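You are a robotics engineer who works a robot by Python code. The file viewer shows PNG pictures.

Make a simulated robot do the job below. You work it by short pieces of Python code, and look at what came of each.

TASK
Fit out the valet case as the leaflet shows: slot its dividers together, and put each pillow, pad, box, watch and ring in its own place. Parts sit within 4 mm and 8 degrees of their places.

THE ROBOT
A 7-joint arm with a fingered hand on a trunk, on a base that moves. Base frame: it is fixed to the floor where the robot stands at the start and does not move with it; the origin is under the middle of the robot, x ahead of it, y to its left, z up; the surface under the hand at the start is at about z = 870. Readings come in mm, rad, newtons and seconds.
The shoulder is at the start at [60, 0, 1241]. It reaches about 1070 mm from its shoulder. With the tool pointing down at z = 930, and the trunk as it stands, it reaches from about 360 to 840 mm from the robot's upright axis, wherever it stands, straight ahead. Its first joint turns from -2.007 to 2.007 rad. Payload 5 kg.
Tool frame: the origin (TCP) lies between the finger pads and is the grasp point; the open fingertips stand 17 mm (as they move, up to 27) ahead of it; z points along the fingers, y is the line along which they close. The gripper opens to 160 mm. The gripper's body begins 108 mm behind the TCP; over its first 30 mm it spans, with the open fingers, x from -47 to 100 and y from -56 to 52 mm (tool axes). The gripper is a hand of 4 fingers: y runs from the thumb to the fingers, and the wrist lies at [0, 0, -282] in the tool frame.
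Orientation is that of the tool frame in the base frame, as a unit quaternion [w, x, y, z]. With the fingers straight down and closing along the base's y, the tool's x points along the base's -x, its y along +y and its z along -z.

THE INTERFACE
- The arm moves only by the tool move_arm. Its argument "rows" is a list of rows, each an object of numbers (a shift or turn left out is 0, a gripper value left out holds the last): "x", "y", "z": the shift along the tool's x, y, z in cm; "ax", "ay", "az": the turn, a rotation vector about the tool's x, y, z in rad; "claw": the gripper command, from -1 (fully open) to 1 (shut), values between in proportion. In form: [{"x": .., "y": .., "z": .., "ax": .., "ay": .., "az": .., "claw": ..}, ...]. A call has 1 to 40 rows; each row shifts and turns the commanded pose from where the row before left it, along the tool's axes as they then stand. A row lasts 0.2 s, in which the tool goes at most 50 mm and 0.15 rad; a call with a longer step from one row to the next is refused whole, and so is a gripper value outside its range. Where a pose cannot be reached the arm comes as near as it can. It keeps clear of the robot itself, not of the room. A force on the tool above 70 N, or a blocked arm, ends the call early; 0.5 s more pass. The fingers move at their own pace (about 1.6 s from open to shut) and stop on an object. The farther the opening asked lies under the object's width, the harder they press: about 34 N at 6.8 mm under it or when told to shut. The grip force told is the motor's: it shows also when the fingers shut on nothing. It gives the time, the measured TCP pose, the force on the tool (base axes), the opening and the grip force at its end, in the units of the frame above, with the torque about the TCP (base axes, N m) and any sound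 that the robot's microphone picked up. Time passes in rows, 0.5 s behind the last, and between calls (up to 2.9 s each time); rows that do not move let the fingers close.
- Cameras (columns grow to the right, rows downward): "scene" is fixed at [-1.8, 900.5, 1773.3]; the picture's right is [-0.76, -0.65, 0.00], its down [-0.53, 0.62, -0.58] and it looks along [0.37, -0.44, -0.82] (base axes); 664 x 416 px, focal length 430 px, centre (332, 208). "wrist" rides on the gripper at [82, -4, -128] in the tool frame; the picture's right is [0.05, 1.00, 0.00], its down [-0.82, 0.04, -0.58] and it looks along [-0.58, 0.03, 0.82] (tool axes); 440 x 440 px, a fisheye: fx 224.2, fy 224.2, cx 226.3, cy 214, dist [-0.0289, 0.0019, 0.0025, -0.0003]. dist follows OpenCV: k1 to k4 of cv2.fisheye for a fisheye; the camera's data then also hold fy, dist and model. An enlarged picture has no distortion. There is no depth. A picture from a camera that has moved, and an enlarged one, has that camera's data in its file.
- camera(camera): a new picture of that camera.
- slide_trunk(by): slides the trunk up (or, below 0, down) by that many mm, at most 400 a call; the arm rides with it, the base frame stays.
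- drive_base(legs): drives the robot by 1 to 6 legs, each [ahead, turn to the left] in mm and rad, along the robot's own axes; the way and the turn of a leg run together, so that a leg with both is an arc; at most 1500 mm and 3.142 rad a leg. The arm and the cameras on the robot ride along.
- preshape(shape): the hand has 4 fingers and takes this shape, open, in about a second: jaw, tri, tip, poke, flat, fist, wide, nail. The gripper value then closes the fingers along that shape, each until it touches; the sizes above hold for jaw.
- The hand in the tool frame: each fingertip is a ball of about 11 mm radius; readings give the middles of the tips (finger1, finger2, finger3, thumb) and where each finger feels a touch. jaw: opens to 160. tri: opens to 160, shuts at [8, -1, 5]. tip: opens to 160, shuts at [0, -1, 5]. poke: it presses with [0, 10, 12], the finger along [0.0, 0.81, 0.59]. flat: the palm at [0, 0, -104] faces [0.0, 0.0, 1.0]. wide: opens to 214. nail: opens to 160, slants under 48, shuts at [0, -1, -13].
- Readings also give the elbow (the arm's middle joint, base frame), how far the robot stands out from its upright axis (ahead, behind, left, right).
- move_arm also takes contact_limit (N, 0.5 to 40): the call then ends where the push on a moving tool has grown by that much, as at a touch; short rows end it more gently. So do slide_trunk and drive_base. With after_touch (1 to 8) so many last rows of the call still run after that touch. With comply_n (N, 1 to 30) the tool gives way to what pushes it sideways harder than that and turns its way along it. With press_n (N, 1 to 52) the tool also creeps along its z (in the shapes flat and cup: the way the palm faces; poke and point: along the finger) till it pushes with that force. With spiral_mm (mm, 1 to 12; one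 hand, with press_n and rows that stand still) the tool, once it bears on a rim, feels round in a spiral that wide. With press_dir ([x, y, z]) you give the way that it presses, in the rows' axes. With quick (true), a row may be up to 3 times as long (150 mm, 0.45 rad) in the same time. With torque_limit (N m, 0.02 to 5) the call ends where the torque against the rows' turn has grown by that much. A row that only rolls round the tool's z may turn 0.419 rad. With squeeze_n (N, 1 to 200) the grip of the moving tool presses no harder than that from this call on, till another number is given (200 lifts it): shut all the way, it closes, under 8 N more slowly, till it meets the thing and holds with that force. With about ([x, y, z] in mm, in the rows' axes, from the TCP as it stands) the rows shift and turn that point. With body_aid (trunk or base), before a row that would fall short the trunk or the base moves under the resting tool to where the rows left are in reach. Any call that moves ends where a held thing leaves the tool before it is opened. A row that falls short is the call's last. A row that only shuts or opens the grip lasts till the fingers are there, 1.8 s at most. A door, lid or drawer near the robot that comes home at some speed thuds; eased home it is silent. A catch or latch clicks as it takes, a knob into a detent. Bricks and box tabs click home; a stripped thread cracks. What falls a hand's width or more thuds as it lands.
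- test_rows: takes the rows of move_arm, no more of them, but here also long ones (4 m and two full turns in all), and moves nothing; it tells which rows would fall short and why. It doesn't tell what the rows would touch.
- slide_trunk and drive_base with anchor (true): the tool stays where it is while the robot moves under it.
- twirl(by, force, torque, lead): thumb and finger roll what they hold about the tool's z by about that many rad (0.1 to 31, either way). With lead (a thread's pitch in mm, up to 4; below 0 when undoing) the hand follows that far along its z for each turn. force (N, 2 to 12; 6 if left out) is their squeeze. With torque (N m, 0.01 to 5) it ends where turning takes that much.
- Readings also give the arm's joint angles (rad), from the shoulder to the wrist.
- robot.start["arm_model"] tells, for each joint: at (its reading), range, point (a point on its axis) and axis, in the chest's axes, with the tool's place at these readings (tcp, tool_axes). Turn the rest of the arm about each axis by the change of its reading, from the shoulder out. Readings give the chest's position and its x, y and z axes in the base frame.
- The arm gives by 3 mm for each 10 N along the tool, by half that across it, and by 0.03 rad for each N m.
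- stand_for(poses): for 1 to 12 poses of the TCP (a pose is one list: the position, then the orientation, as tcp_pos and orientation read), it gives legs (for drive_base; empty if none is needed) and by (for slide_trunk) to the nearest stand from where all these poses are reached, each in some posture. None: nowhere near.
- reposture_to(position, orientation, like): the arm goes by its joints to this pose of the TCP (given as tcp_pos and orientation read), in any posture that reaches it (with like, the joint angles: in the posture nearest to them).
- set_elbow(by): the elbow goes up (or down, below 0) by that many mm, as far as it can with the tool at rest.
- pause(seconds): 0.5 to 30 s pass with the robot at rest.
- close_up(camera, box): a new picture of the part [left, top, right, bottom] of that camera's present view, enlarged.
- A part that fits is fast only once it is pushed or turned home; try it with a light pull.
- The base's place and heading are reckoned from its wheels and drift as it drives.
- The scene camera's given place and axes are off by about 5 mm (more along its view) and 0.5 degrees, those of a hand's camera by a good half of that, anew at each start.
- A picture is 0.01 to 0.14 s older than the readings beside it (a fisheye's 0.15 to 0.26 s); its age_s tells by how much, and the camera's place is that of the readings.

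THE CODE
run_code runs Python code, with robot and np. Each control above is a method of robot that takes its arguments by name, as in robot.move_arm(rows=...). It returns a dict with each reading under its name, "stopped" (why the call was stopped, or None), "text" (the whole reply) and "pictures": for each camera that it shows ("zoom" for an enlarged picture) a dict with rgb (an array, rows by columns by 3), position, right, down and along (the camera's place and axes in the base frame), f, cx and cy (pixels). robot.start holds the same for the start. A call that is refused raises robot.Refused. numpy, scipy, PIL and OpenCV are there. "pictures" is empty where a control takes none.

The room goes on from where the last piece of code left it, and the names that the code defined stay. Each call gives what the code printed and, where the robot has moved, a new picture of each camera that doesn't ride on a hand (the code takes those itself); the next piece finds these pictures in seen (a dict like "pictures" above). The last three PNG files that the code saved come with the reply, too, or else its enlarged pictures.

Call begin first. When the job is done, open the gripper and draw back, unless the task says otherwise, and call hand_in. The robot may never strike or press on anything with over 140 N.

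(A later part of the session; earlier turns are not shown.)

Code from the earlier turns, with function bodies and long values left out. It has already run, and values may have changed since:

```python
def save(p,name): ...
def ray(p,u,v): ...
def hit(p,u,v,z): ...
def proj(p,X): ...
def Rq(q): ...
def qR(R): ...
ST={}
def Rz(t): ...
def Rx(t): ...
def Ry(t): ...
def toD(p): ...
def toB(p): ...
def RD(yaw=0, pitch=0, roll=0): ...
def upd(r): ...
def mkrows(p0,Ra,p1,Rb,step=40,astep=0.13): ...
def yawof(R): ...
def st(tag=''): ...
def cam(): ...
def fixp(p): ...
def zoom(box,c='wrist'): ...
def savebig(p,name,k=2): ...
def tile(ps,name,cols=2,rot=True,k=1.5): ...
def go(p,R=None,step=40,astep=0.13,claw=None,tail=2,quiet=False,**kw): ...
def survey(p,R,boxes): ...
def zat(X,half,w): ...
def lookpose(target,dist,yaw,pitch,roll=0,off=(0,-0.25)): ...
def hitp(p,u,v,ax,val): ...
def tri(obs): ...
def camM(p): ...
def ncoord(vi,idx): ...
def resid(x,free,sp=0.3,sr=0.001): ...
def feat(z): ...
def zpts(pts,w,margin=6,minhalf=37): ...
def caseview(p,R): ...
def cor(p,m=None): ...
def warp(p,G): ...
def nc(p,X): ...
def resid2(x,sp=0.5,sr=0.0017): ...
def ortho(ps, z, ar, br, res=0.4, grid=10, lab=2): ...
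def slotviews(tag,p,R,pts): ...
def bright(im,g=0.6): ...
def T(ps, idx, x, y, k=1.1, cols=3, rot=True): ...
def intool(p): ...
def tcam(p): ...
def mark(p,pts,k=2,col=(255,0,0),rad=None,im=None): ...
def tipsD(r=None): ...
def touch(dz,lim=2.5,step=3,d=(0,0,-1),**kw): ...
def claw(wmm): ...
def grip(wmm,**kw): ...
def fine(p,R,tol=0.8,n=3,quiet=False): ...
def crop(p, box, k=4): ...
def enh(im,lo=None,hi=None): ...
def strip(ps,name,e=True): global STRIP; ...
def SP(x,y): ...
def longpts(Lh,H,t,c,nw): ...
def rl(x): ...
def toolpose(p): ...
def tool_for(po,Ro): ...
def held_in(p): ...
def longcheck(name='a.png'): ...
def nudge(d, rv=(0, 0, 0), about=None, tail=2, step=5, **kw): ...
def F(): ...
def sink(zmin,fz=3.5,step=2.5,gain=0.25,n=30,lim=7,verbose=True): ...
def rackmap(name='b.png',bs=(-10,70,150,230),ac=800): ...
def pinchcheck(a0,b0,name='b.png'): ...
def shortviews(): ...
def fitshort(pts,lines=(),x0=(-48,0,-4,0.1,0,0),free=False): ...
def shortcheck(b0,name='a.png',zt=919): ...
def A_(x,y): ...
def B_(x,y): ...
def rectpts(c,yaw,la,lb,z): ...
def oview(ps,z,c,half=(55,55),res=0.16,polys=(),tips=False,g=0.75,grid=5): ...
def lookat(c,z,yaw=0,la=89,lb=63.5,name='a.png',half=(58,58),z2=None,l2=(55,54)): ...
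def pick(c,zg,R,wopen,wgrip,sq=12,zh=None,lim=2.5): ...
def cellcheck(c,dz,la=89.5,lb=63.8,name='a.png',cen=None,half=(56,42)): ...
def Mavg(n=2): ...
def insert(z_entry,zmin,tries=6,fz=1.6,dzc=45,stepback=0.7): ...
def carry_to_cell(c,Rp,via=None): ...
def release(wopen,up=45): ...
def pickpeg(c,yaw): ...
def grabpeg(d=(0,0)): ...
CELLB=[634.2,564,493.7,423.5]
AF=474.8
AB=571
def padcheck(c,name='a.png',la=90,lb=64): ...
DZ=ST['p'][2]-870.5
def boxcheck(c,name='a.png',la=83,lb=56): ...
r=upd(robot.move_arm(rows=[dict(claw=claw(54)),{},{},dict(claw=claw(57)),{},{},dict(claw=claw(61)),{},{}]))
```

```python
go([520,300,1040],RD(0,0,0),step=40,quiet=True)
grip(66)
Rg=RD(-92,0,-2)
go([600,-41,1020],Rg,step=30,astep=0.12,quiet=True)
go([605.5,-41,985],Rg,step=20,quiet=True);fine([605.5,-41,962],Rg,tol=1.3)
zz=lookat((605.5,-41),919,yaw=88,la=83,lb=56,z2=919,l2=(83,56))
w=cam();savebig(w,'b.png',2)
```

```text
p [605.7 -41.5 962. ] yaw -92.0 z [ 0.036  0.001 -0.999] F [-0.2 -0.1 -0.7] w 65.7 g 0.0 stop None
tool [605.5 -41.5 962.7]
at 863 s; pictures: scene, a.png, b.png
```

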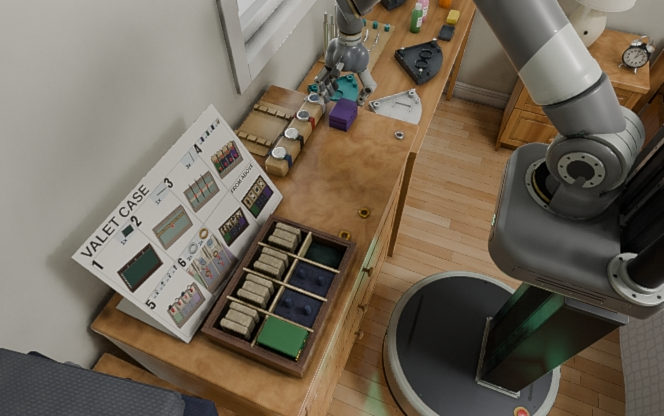

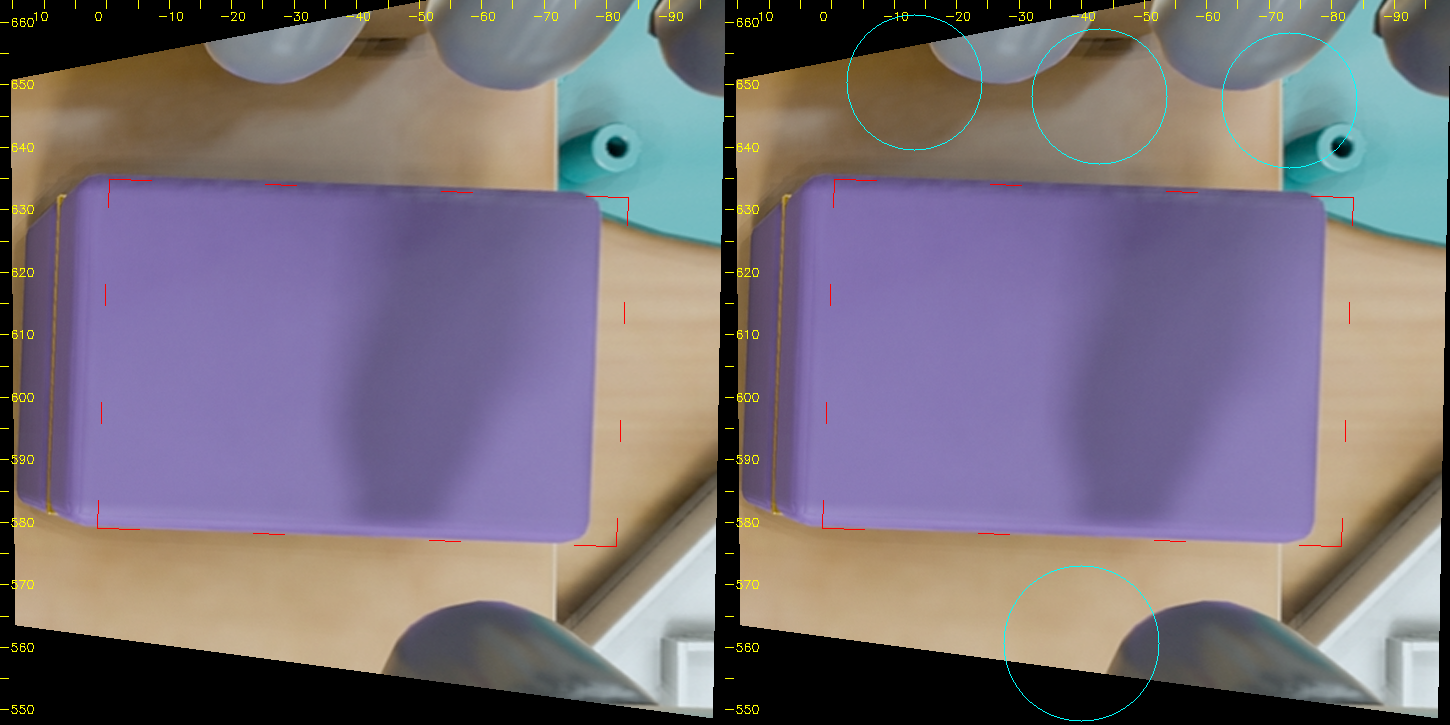

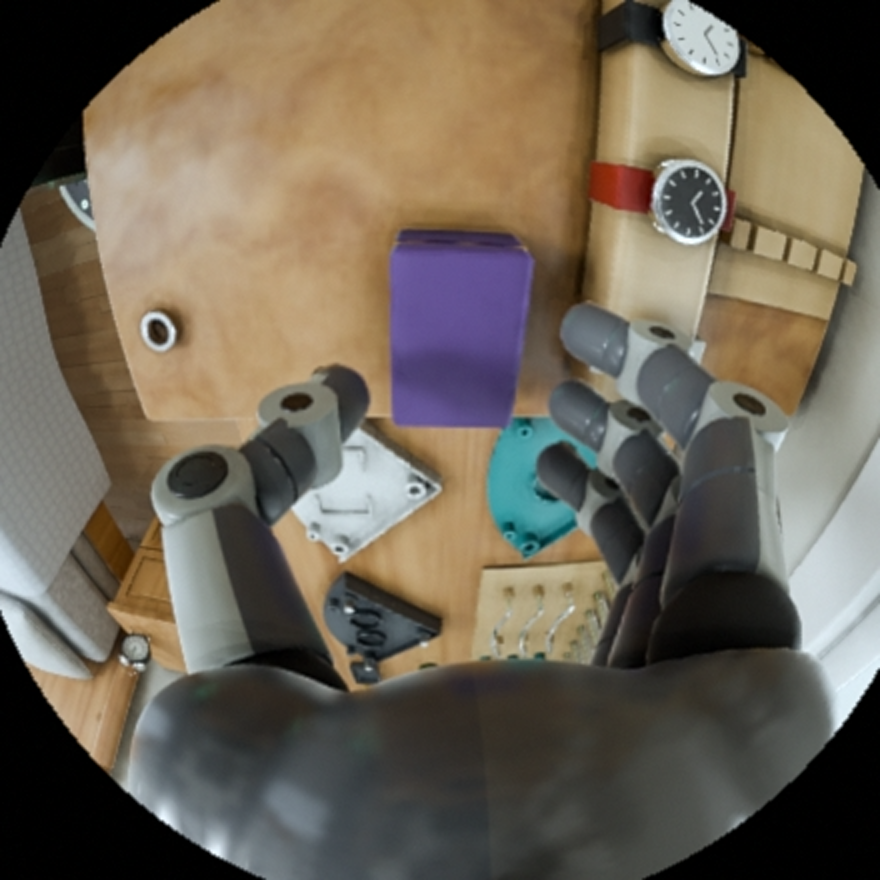

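```python
Rg=RD(-92,0,-2)
ok=pick((606,-36.8),920,Rg,66,48,sq=12)
print(ok);DZ=ST['p'][2]-870.5
if ok:
    go(ST['p']+[0,0,15],step=3,tail=3);print(ST['r'].get('touch'))
    w=cam();savebig(w,'a.png',2)
```

```text
p [606.  -36.  947.4] yaw -92.0 z [ 0.036  0.001 -0.999] F [-0.1 -0.1 -0.5] w 65.7 g 0.1 stop None
 p [605.2 -36.2 920. ] yaw -92.0 z [ 0.036  0.001 -0.999] F [ 0.1 -0.3  0.2] w 65.7 g 0.1 stop None
touch None
 p [605.3 -36.3 919.8] yaw -92.0 z [ 0.036  0.001 -0.999] F [ 0.   0.1 -0. ] w 53.2 g 12.3 stop None
[[30.1, 29.2, 5.5], [-0.4, 29.0, 6.2], [-30.2, 29.3, 5.8], [-0.5, -28.9, 3.1]] [[29.8, 36.8, 6.7], [0.6, 36.7, 5.5], [-30.5, 36.5, 6.0], [0.8, -38.4, 4.4]]
True
 p [605.  -36.6 934.7] yaw -92.0 z [ 0.036  0.001 -0.999] F [-0.3 -0.1 -0.9] w 53.2 g 12.1 stop None
[[30.4, 29.1, 6.0], [-0.3, 29.0, 6.4], [-29.8, 29.1, 5.9], [0.0, -28.6, 4.1]]
at 872 s; pictures: scene, a.png
```

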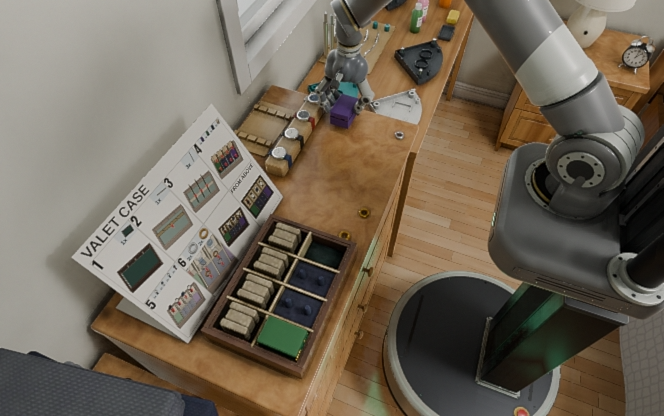

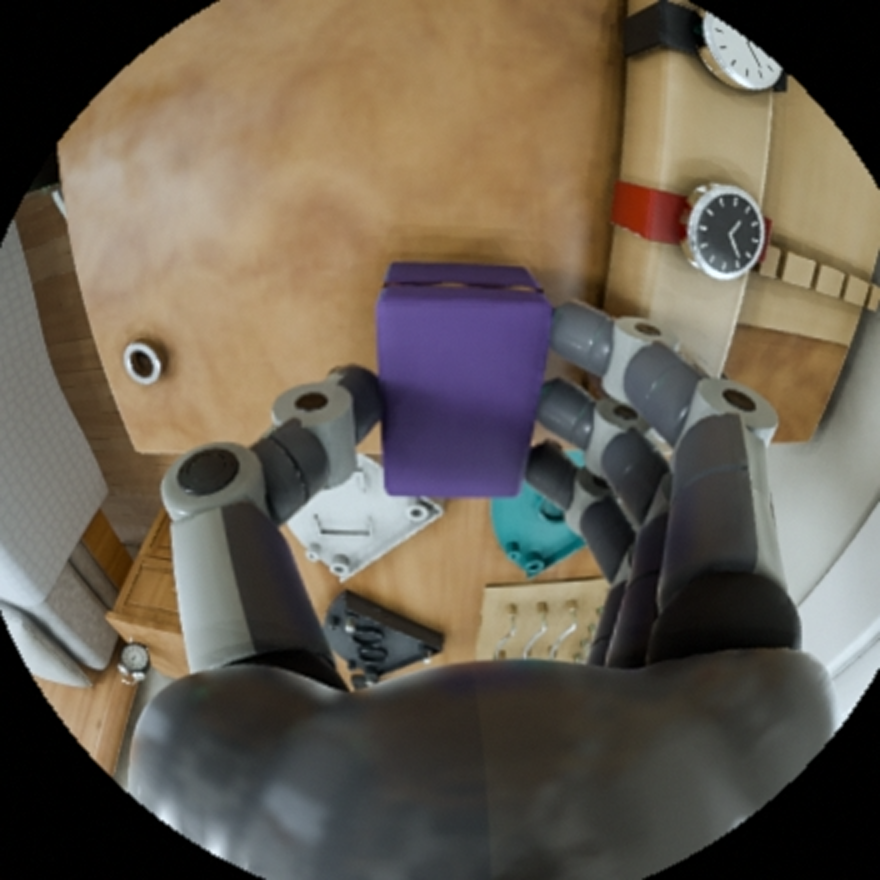

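```python
go(np.r_[ST['p'][:2],1015],step=12,quiet=True)
go([520,200,1015],RD(-140,0,-2),step=25,astep=0.08,quiet=True)
Rp=RD(-180,0,-2)
go([AF,CELLB[3],1015],Rp,step=25,astep=0.08)
print(ST['r'].get('touch'),ST['r']['joints'] if 'joints' in ST['r'] else list(ST['r'].keys()))
fine([AF,CELLB[3],919+8+DZ],Rp,tol=1.3)
w,zz=cellcheck((AF,CELLB[3]),DZ,la=83,lb=56)
```

```text
p [ 478.1  422.7 1015.3] yaw 179.9 z [ 0.003 -0.035 -0.999] F [ 0.2  0.3 -0.7] w 53.0 g 12.0 stop None
[[29.9, 29.1, 6.5], [-0.2, 28.6, 5.3], [-30.2, 29.0, 5.5], [-0.2, -29.1, 4.4]] ['stopped', 'text', 'clock', 'tcp_pos', 'orientation', 'wrist_force', 'mean force', 'moment', 'width', 'grasp_force', 'shape', 'fingertips', 'touch', 'joint angles', 'elbow', "joints allow a turn about the tool's z of", 'trunk travel left (down, up)', 'robot x, y, heading', 'stands out', 'chest position', 'chest axes', 'pictures']
 p [475.5 422.9 976.1] yaw -180.0 z [ 0.001 -0.033 -0.999] F [ 0.5  0.3 -1.7] w 53.0 g 11.5 stop None
tool [474.  420.8 975.6] yaw -179.95 zb 926.3
at 880 s; pictures: scene, a.png
```

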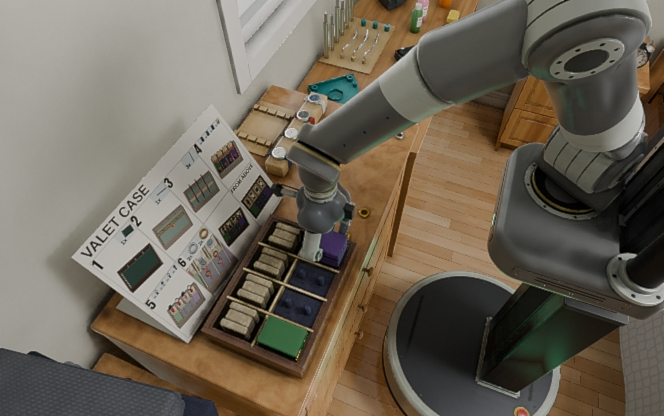

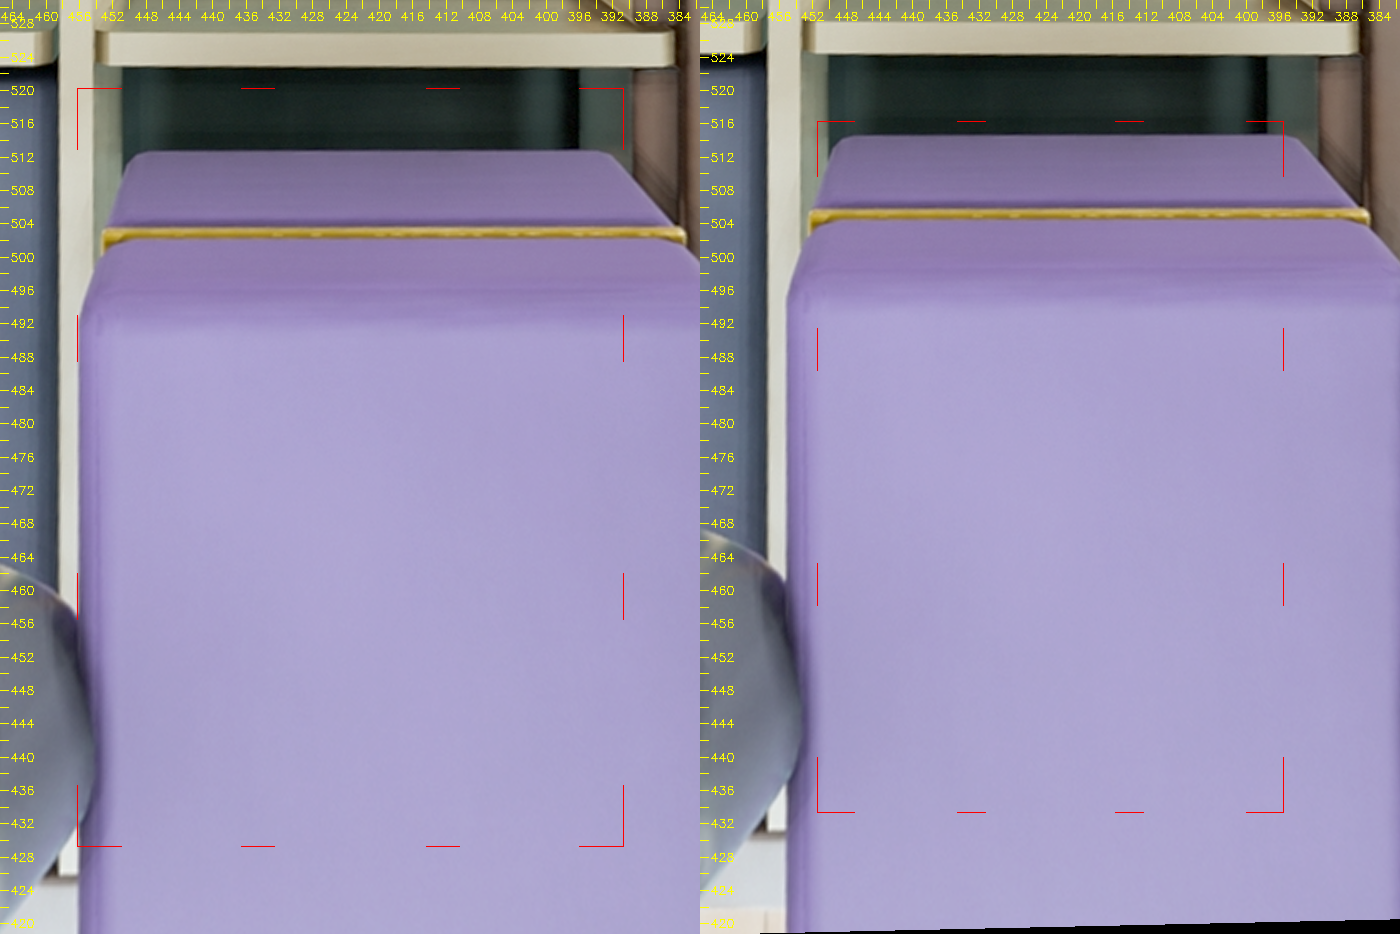

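```python
nudge([2.3,0.4,0],quiet=True)
r=touch(30,lim=2.5,step=3);st();print(r.get('touch'))
upd(robot.move_arm(rows=[{},{},{}]))
w,zz=boxcheck((AF,CELLB[3]))
```

```text
p [477.  423.3 945.5] yaw -180.0 z [ 0.003 -0.033 -0.999] F [ 0.1  0.1 -1. ] w 53.0 g 11.5 stop None
[[30.1, 28.7, 6.1], [-0.1, 29.1, 6.1], [-29.7, 29.2, 6.2], [-0.2, -28.7, 4.2]]
tool [475.3 421.8 944.9] yaw -179.88 top 944.1
at 884 s; pictures: scene, a.png
```

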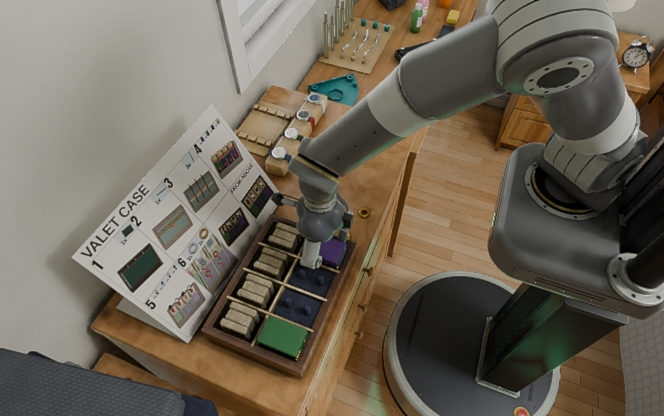

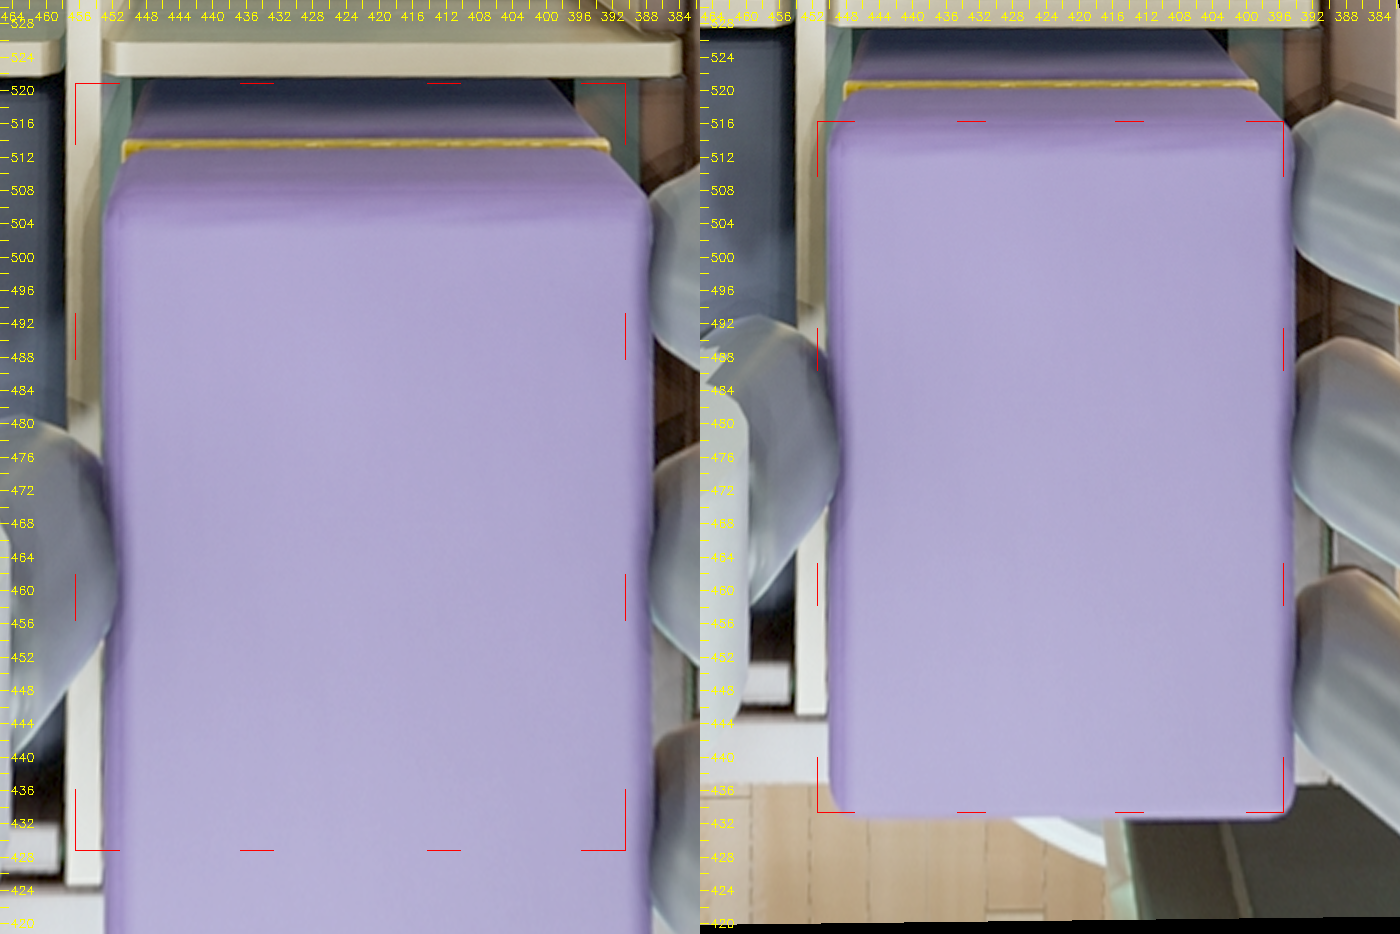

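```python
nudge([1.2,-0.7,0],quiet=True)
r=touch(14,lim=1.5,step=1.5);st();print(r.get('touch'))
r=upd(robot.move_arm(rows=[{},{},{}]));st();print(r.get('touch'))
w,zz=boxcheck((AF,CELLB[3]))
```

```text
p [478.2 420.4 937.3] yaw -180.0 z [ 0.002 -0.029 -1.   ] F [-0.4 -0.8  0.7] w 53.0 g 12.1 stop stopped in row 9: the force on the tool changed by as much as was asked; the commanded pose now lies on the row's line, as far along as the tool got
 p [478.2 420.4 937.3] yaw -180.0 z [ 0.002 -0.029 -1.   ] F [-0.4 -0.8  0.7] w 53.0 g 12.1 stop stopped in row 9: the force on the tool changed by as much as was asked; the commanded pose now lies on the row's line, as far along as the tool got
[[29.3, 29.4, 6.4], [0.2, 29.0, 5.8], [-29.5, 29.3, 6.1], [0.4, -29.0, 6.2]]
 p [478.2 420.4 937.3] yaw -180.0 z [ 0.002 -0.029 -1.   ] F [0.1 0.  0.9] w 53.0 g 12.0 stop None
[[29.9, 29.0, 6.6], [-0.6, 29.6, 6.3], [-30.6, 29.2, 5.9], [-0.3, -30.4, 4.8]]
tool [477.  421.9 935.9] yaw -179.89 top 935.1
at 888 s; pictures: scene, a.png
```

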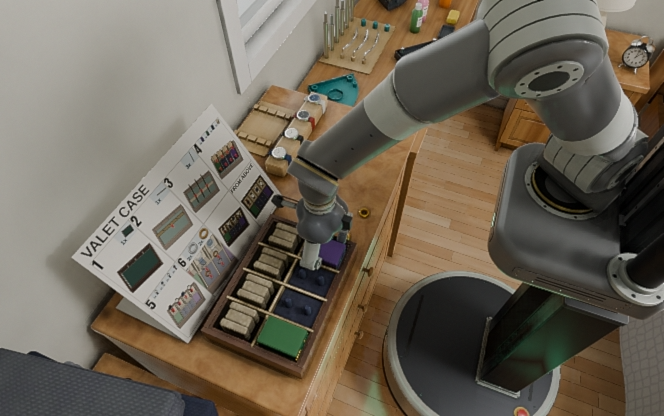

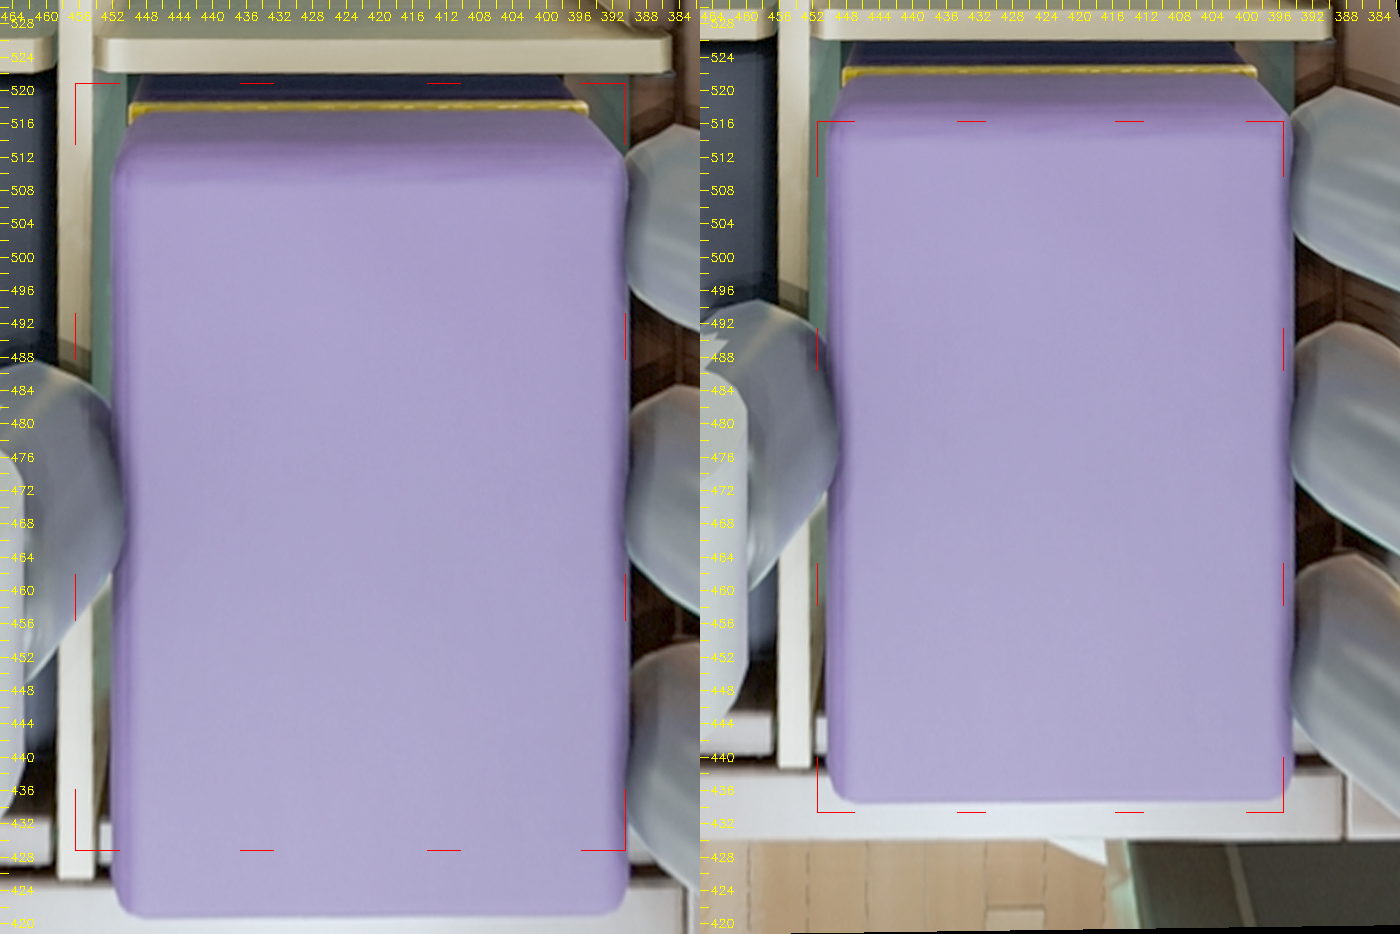

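```python
nudge([0,0,1.0],quiet=True,tail=3)
r=upd(robot.move_arm(rows=[dict(claw=claw(54)),{},{},dict(claw=claw(57)),{},{},dict(claw=claw(61)),{},{}]));st();print(r.get('touch'))
nudge([0,0,45],step=8)
go([490,423,1040],RD(-180,0,0),step=20,quiet=True)
go([520,423,1040],RD(-90,0,0),step=20,quiet=True)
go([545,423,1030],RD(0,0,0),step=20)
zz=lookat((AF,CELLB[3]),919,la=92,lb=66,z2=930,l2=(83,56))
w=cam();savebig(w,'b.png',2)
```

```text
p [476.7 419.8 937.8] yaw -179.9 z [ 0.001 -0.031 -1.   ] F [-0.1  0.4  0.7] w 61.3 g 0.0 stop None
None
 p [476.7 421.7 982.6] yaw -179.9 z [ 0.001 -0.031 -1.   ] F [-0.  0.  0.] w 60.9 g 0.1 stop None
 p [ 545.2  422.3 1030.1] yaw 0.0 z [-0.004 -0.001 -1.   ] F [-0.1 -0.2  0.1] w 60.9 g 0.0 stop None
tool [ 546.3  422.9 1029.7]
at 900 s; pictures: scene, a.png, b.png
```

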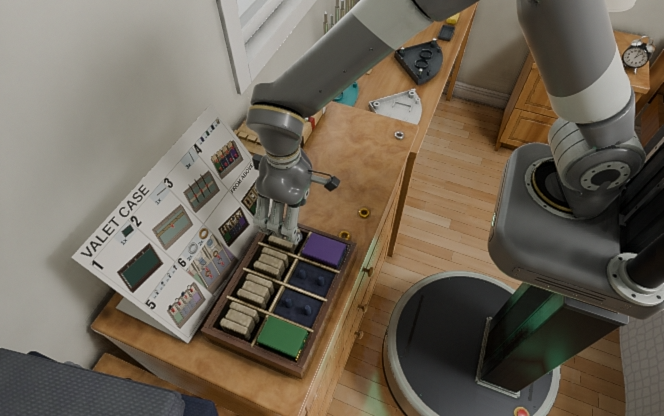

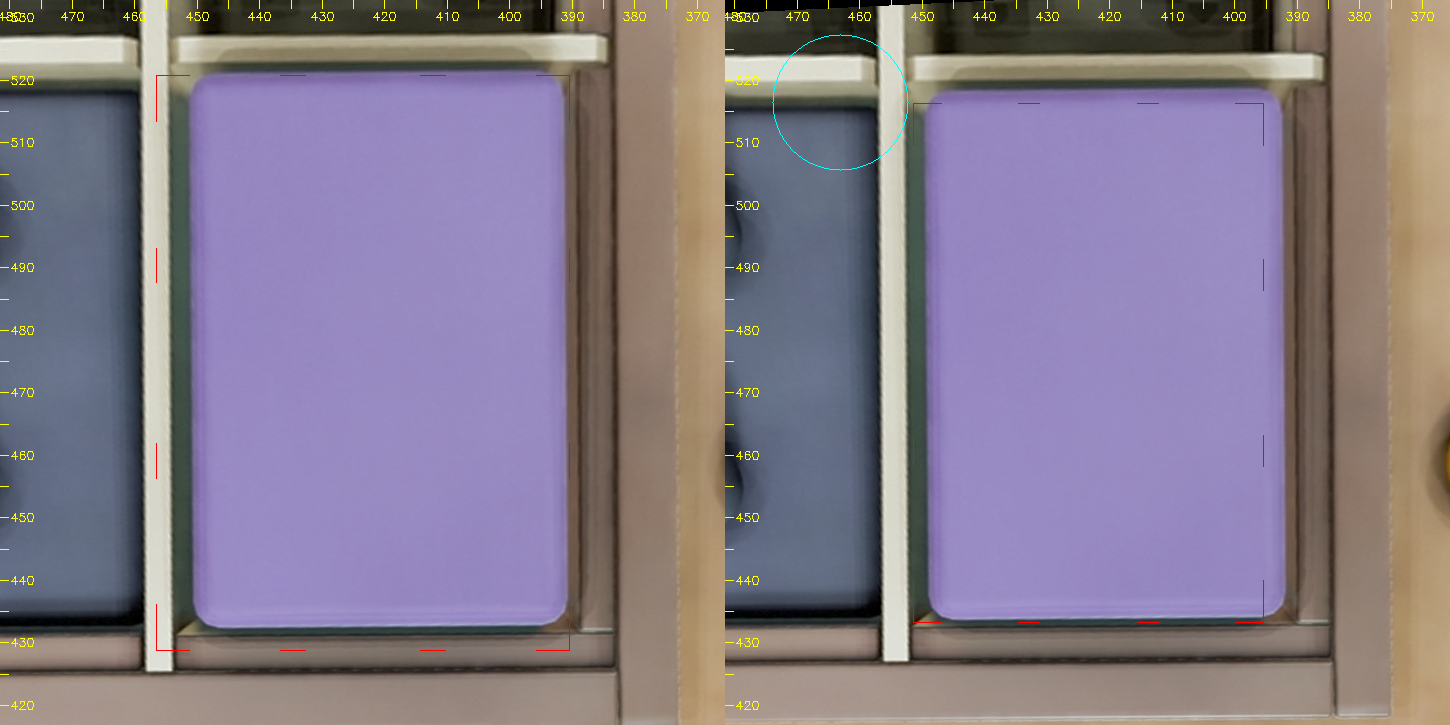

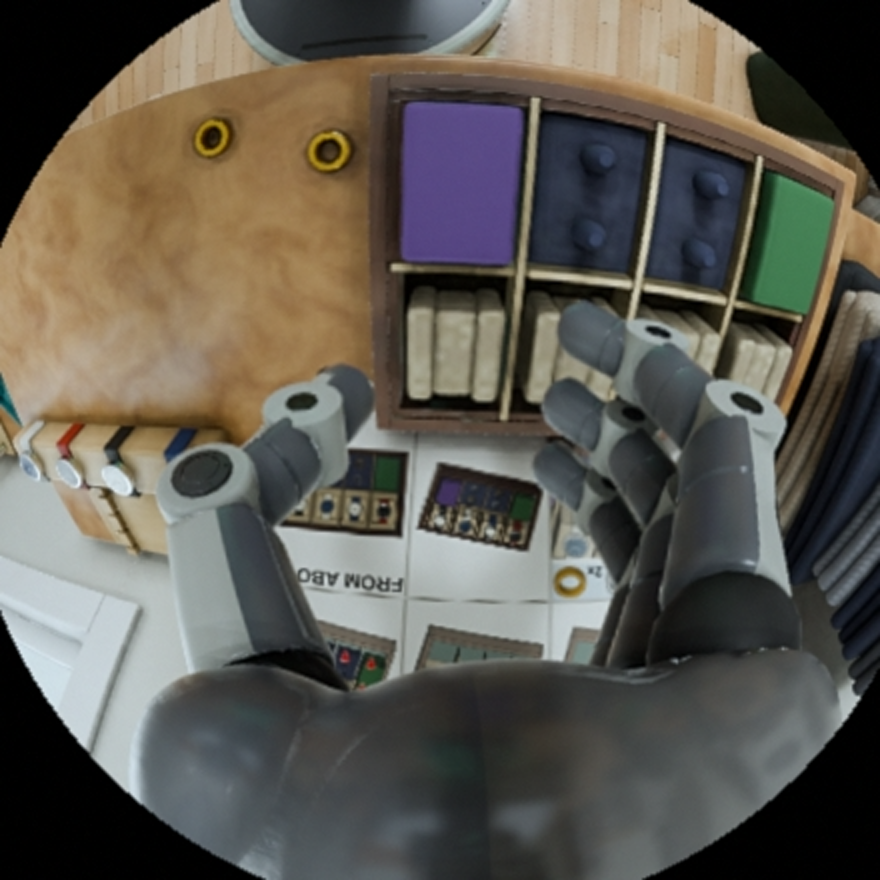

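```python
grip(150)
ims=[];PZ=[]
for bb,cols in ((458.6,(3,2)),(599,(1,0))):
    go([585,bb,1060],RD(0,0,0),step=25,tail=3)
    w=cam();W=cor(w)
    for k in cols:
        zz=zpts(rectpts((AB,CELLB[k]),0,112,84,925),W,minhalf=20);PZ.append(zz)
        ims.append(oview([zz],930,(AB,CELLB[k]),(56,42),res=0.2,polys=[rectpts((AB,CELLB[k]),0,62,56,930)],g=0.7,grid=5))
tile(ims[::-1],'a.png',cols=4,rot=False,k=1)
```

```text
p [ 583.8  458.9 1059.4] yaw 0.4 z [ 0.006 -0.001 -1.   ] F [ 0.5  0.1 -0. ] w 148.9 g 0.2 stop None
 p [ 586.7  600.4 1058.9] yaw -0.2 z [-0.002  0.    -1.   ] F [0.1 0.4 0.2] w 148.9 g 0.0 stop None
at 905 s; pictures: scene, a.png
```

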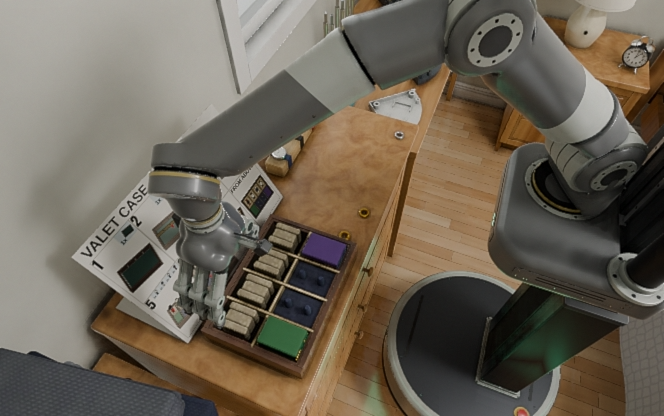

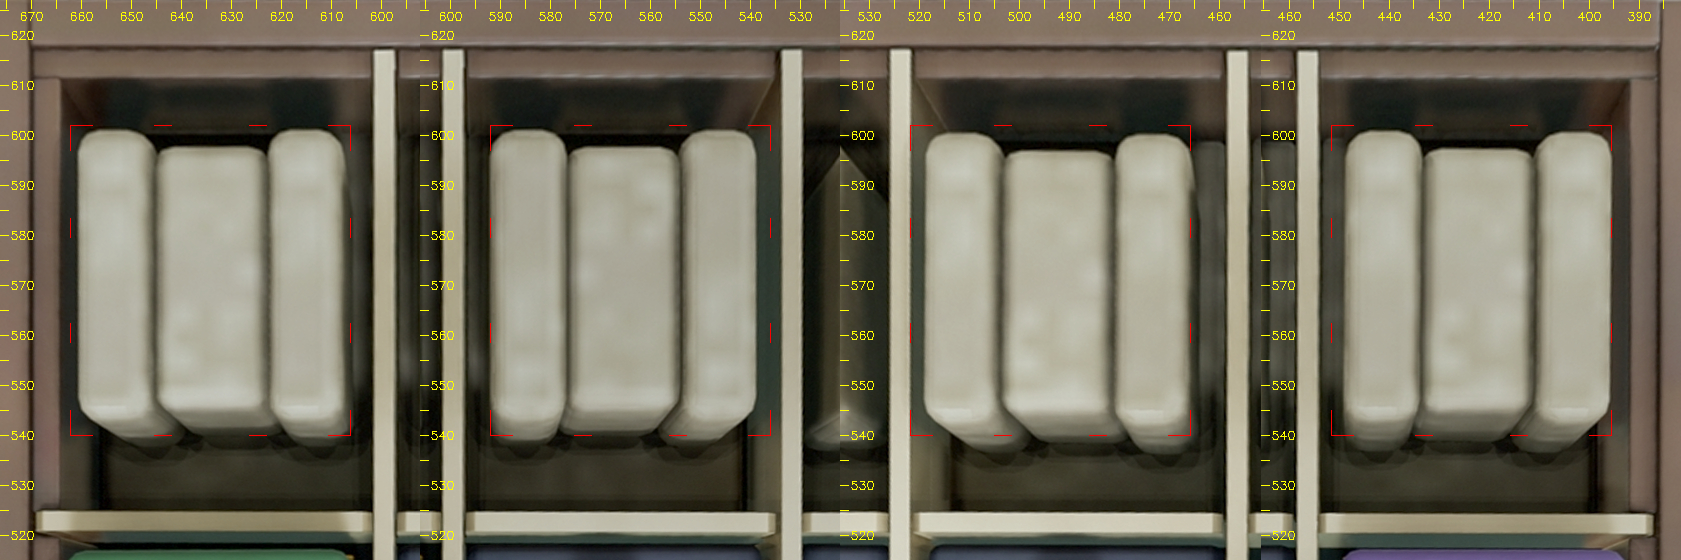

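```python
go([560,300,1060],RD(0,0,0),step=40,quiet=True)
go([620,190,1000],RD(0,0,0),step=30,tail=3)
w=cam();W=cor(w);WZ=[]
WZ.append(zpts(rectpts((700,190),0,80,80,915),W,minhalf=20))
go([700,190,1010],RD(0,0,0),step=30,tail=3)
w=cam();W=cor(w)
WZ.append(zpts(rectpts((705,190),0,80,80,920),W,minhalf=20))
go([660,200,1030],RD(-45,0,0),step=30,tail=0,quiet=True)
go([690,215,1000],RD(-90,0,0),step=30,tail=3)
w=cam();W=cor(w)
WZ.append(zpts(rectpts((705,190),0,80,80,915),W,minhalf=20))
savebig(w,'b.png',2)
tile(WZ,'a.png',cols=3,k=1.3)
```

```text
p [ 615.8  188.8 1000.9] yaw 0.3 z [-0.003  0.005 -1.   ] F [ 0.3 -0.3 -0.3] w 148.8 g 0.0 stop None
 p [ 701.2  191.6 1011.1] yaw -0.3 z [-0.001 -0.004 -1.   ] F [ 0.1 -0.5  0.4] w 148.7 g 0.1 stop None
 p [ 693.2  216.  1001.6] yaw -89.7 z [-0.    -0.003 -1.   ] F [ 0.1  0.1 -0.1] w 148.6 g 0.1 stop None
at 914 s; pictures: scene, b.png, a.png
```

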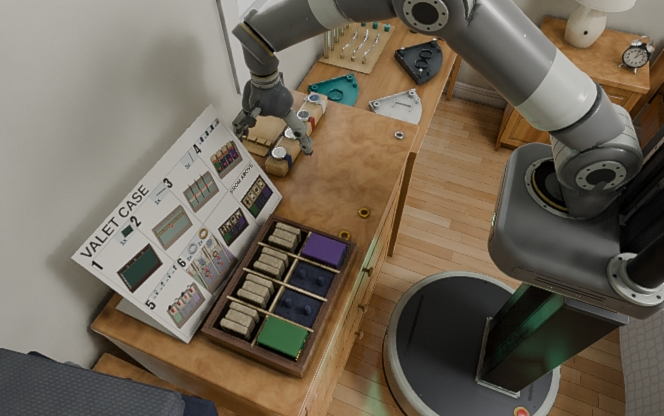

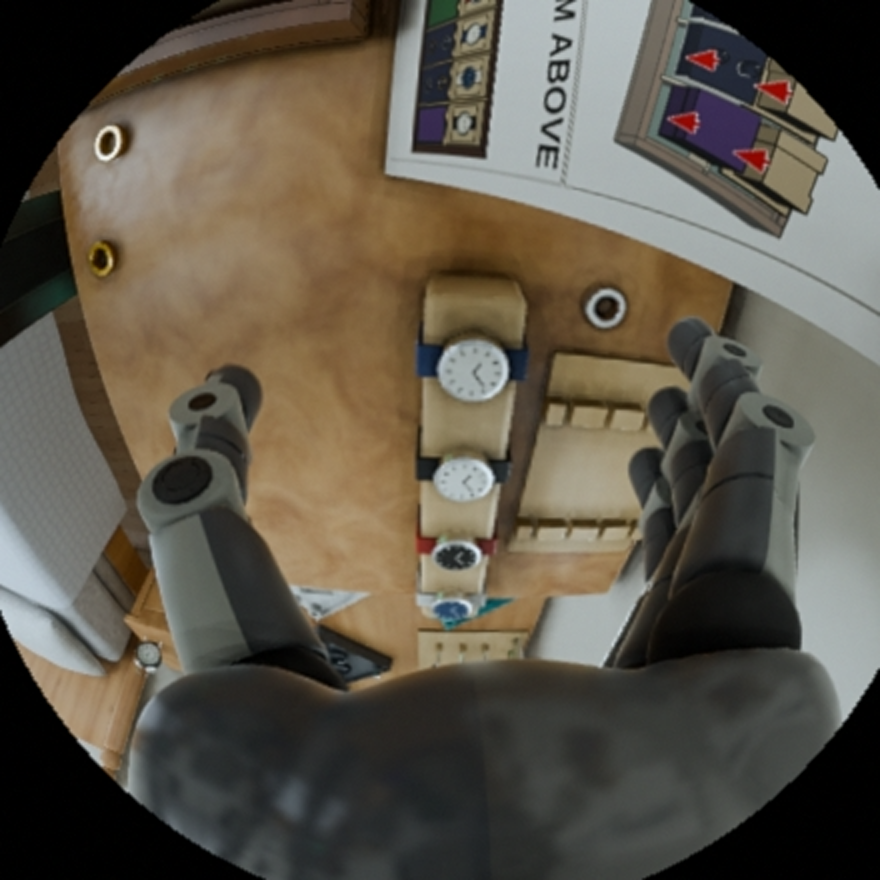

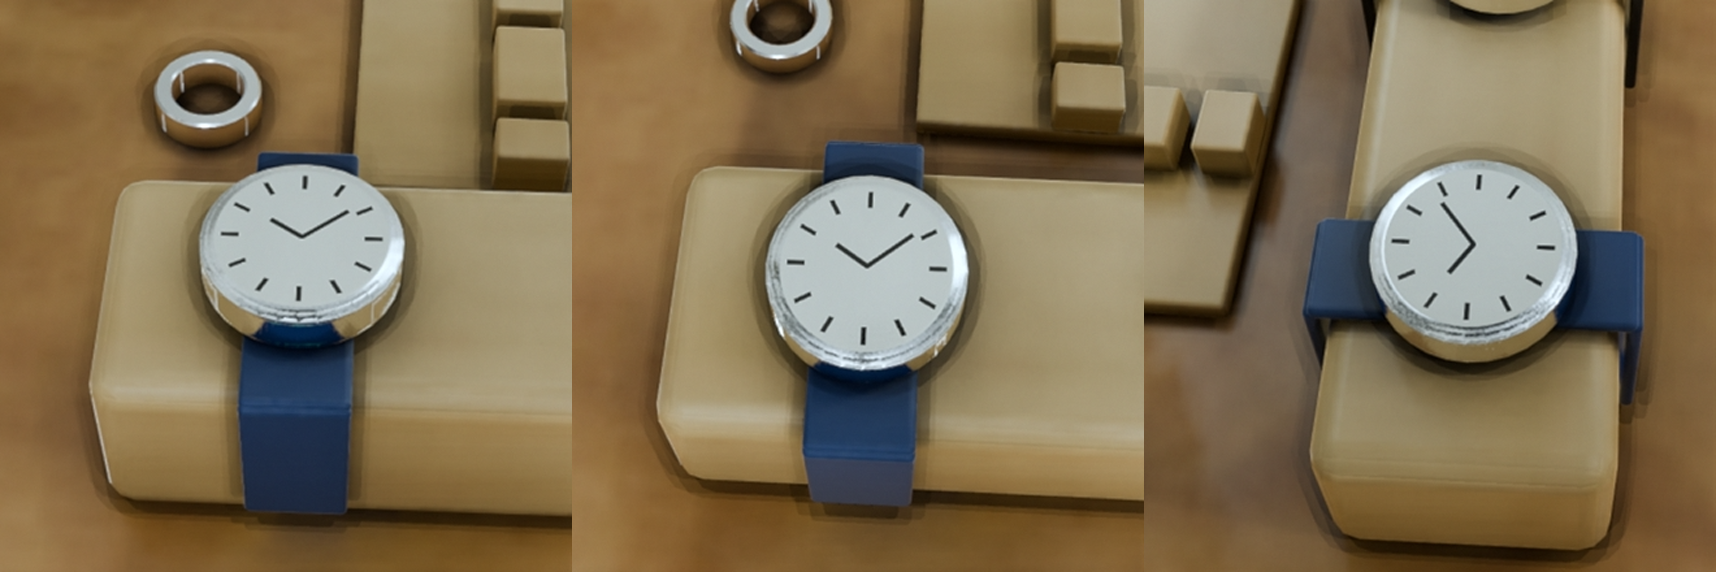

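```python
def TT(x,y): return T(WZ,None,x,y,k=1.3,cols=3)
P={'dial':[(302,236),(867,266),(1473,244)],
'rear+b':[(259,154),(826,143),(1304,313)],'rear-b':[(357,154),(922,144),(1318,221)],
'front+b':[(239,405),(804,455),(1641,329)],'front-b':[(351,406),(915,457),(1643,234)],
'leg+b':[(244,511),(810,501),(1633,402)],'leg-b':[(346,513),(911,505)]}
for k,v in P.items():
    X,e=tri([TT(*q) for q in v]);X2,e2=tri([TT(*q) for q in v[:2]]);print(k,X.round(1),e,X2.round(1))
ims=[oview([WZ[1]],z,(705,190),(45,45),res=0.15,g=0.9) for z in (919,929)]
ims+=[oview([WZ[2]],z,(705,190),(45,45),res=0.15,g=0.9) for z in (919,929)]
tile(ims,'a.png',rot=False,k=1)
```

```text
dial [701.6 190.2 921.7] [array([ 4.3, -3.3]), array([-0.4, -0.5]), array([3. , 4.6])] [700.9 189.7 923.8]
rear+b [731.8 200.  910.5] [array([ 3. , -1.8]), array([-0.6, -0.7]), array([2.2, 3.1])] [731.5 199.7 911.6]
rear-b [732.3 180.8 910.7] [array([ 3.1, -2.7]), array([ 0.1, -1. ]), array([2.9, 4.2])] [731.8 180.4 912.2]
front+b [671.2 199.8 911.3] [array([ 5.7, -5.3]), array([0. , 1.2]), array([3.4, 6.1])] [669.9 198.9 915.6]
front-b [671.3 180.6 912.2] [array([ 6.4, -5.9]), array([0.4, 0. ]), array([4.5, 7.1])] [670.3 179.9 916.2]
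leg+b [670.6 199.9 876.4] [array([ 4.5, -1.7]), array([-1.3, -1.7]), array([3. , 3.3])] [671.  199.5 876.7]
leg-b [670.9 179.8 877.9] [array([2.4, 0. ]), array([-2.3, -0. ])] [670.9 179.8 877.9]
at 914 s; pictures: a.png
```

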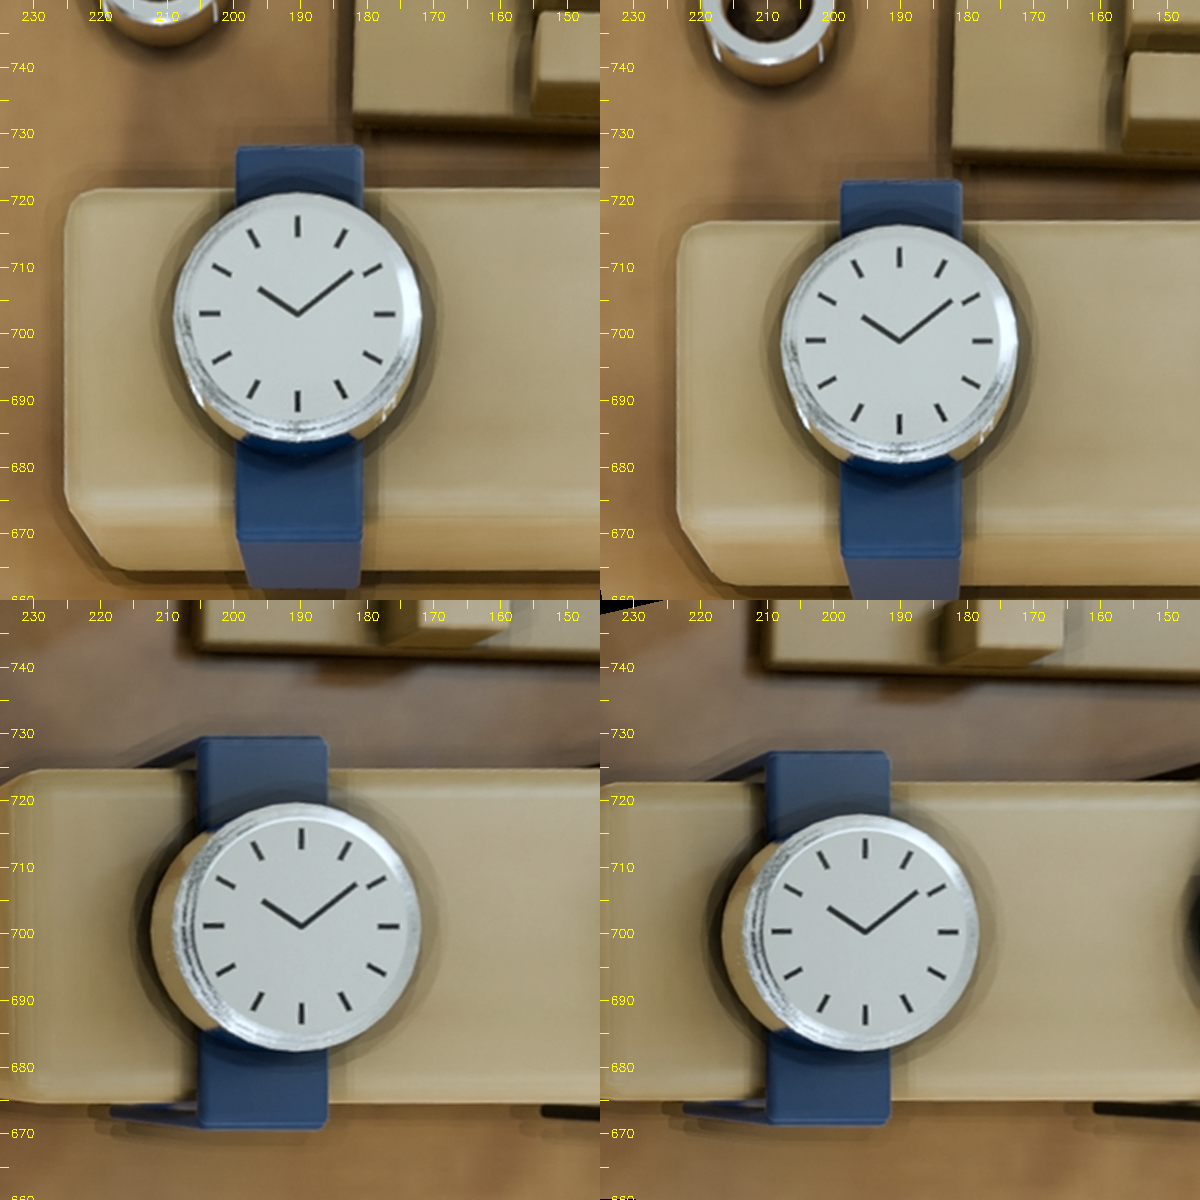

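```python
go([600,190,1040],RD(-45,0,0),step=30,tail=0,quiet=True)
go([560,190,1020],RD(0,0,0),step=30,quiet=True)
upd(robot.preshape(shape='nail'))
ims=[]
for wv in (70,56,48,44,40,36,30,24):
    r=grip(wv);r=upd(robot.move_arm(rows=[{},{}]));print(wv,r['width'],r['fingertips'])
    if wv in (56,44,36,24):
        ims.append(zoom([120,120,340,340]))
tile(ims,'a.png',cols=2,rot=False,k=1.5)
print(r['text'])
```

```text
70 70.4 [[30.2, 121.8, -12.4], [0.3, 45.1, 5.2], [-30.4, 123.9, -14.5], [-0.1, -48.4, 2.6]]
56 55.9 [[29.9, 125.1, -15.1], [0.4, 39.9, -5.6], [-29.8, 124.9, -15.0], [0.2, -41.0, -8.0]]
48 48.6 [[29.9, 125.1, -15.1], [-0.2, 35.3, -12.4], [-30.1, 125.0, -15.0], [0.1, -37.3, -13.9]]
44 42.4 [[29.9, 125.1, -15.1], [-0.8, 32.8, -11.7], [-30.4, 121.0, -11.6], [-0.1, -34.3, -13.9]]
40 38.9 [[29.9, 125.1, -15.1], [0.9, 29.9, -12.4], [-30.1, 125.3, -15.3], [0.0, -33.0, -14.2]]
36 35.5 [[29.9, 125.1, -15.1], [0.4, 28.8, -11.8], [-28.9, 124.3, -15.0], [0.3, -30.2, -14.1]]
30 30.0 [[29.9, 125.1, -15.1], [0.5, 25.4, -12.0], [-29.6, 122.9, -12.9], [0.1, -27.8, -13.7]]
24 23.6 [[30.4, 122.3, -13.7], [0.5, 21.7, -11.1], [-30.3, 119.7, -11.2], [0.3, -25.3, -14.6]]
clock: 935.2
tcp_pos: [476.7, 351.6, 1018.7]
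orientation: [0.001, -0.154, 0.988, 0.001]
wrist_force: [-0.7, 0.5, 0.2]
mean force: [-0.13, 0.25, 0.01]
moment: [0.04, 0.0, -0.02]
width: 23.6
grasp_force: 0.2
shape: nail
fingertips: [[30.4, 122.3, -13.7], [0.5, 21.7, -11.1], [-30.3, 119.7, -11.2], [0.3, -25.3, -14.6]]
joint angles: [0.079, 0.476, -0.037, 1.936, -0.197, 0.852, -1.902]
elbow: [190.3, 290.9, 1570.8]
joints allow a turn about the tool's z of: [6.283, -1.571]
trunk travel left (down, up): [-852.0, 138.0]
robot x, y, heading: [-72.4, 220.6, 0.326]
stands out: [620.0, 302.0, 345.0, 345.0]
chest position: [-72.4, 221.3, 1242.8]
chest axes: [[0.9459, 0.3245, -0.0001], [-0.3245, 0.9459, 0.0], [0.0001, 0.0001, 1.0]]
at 935 s; pictures: scene, a.png
```

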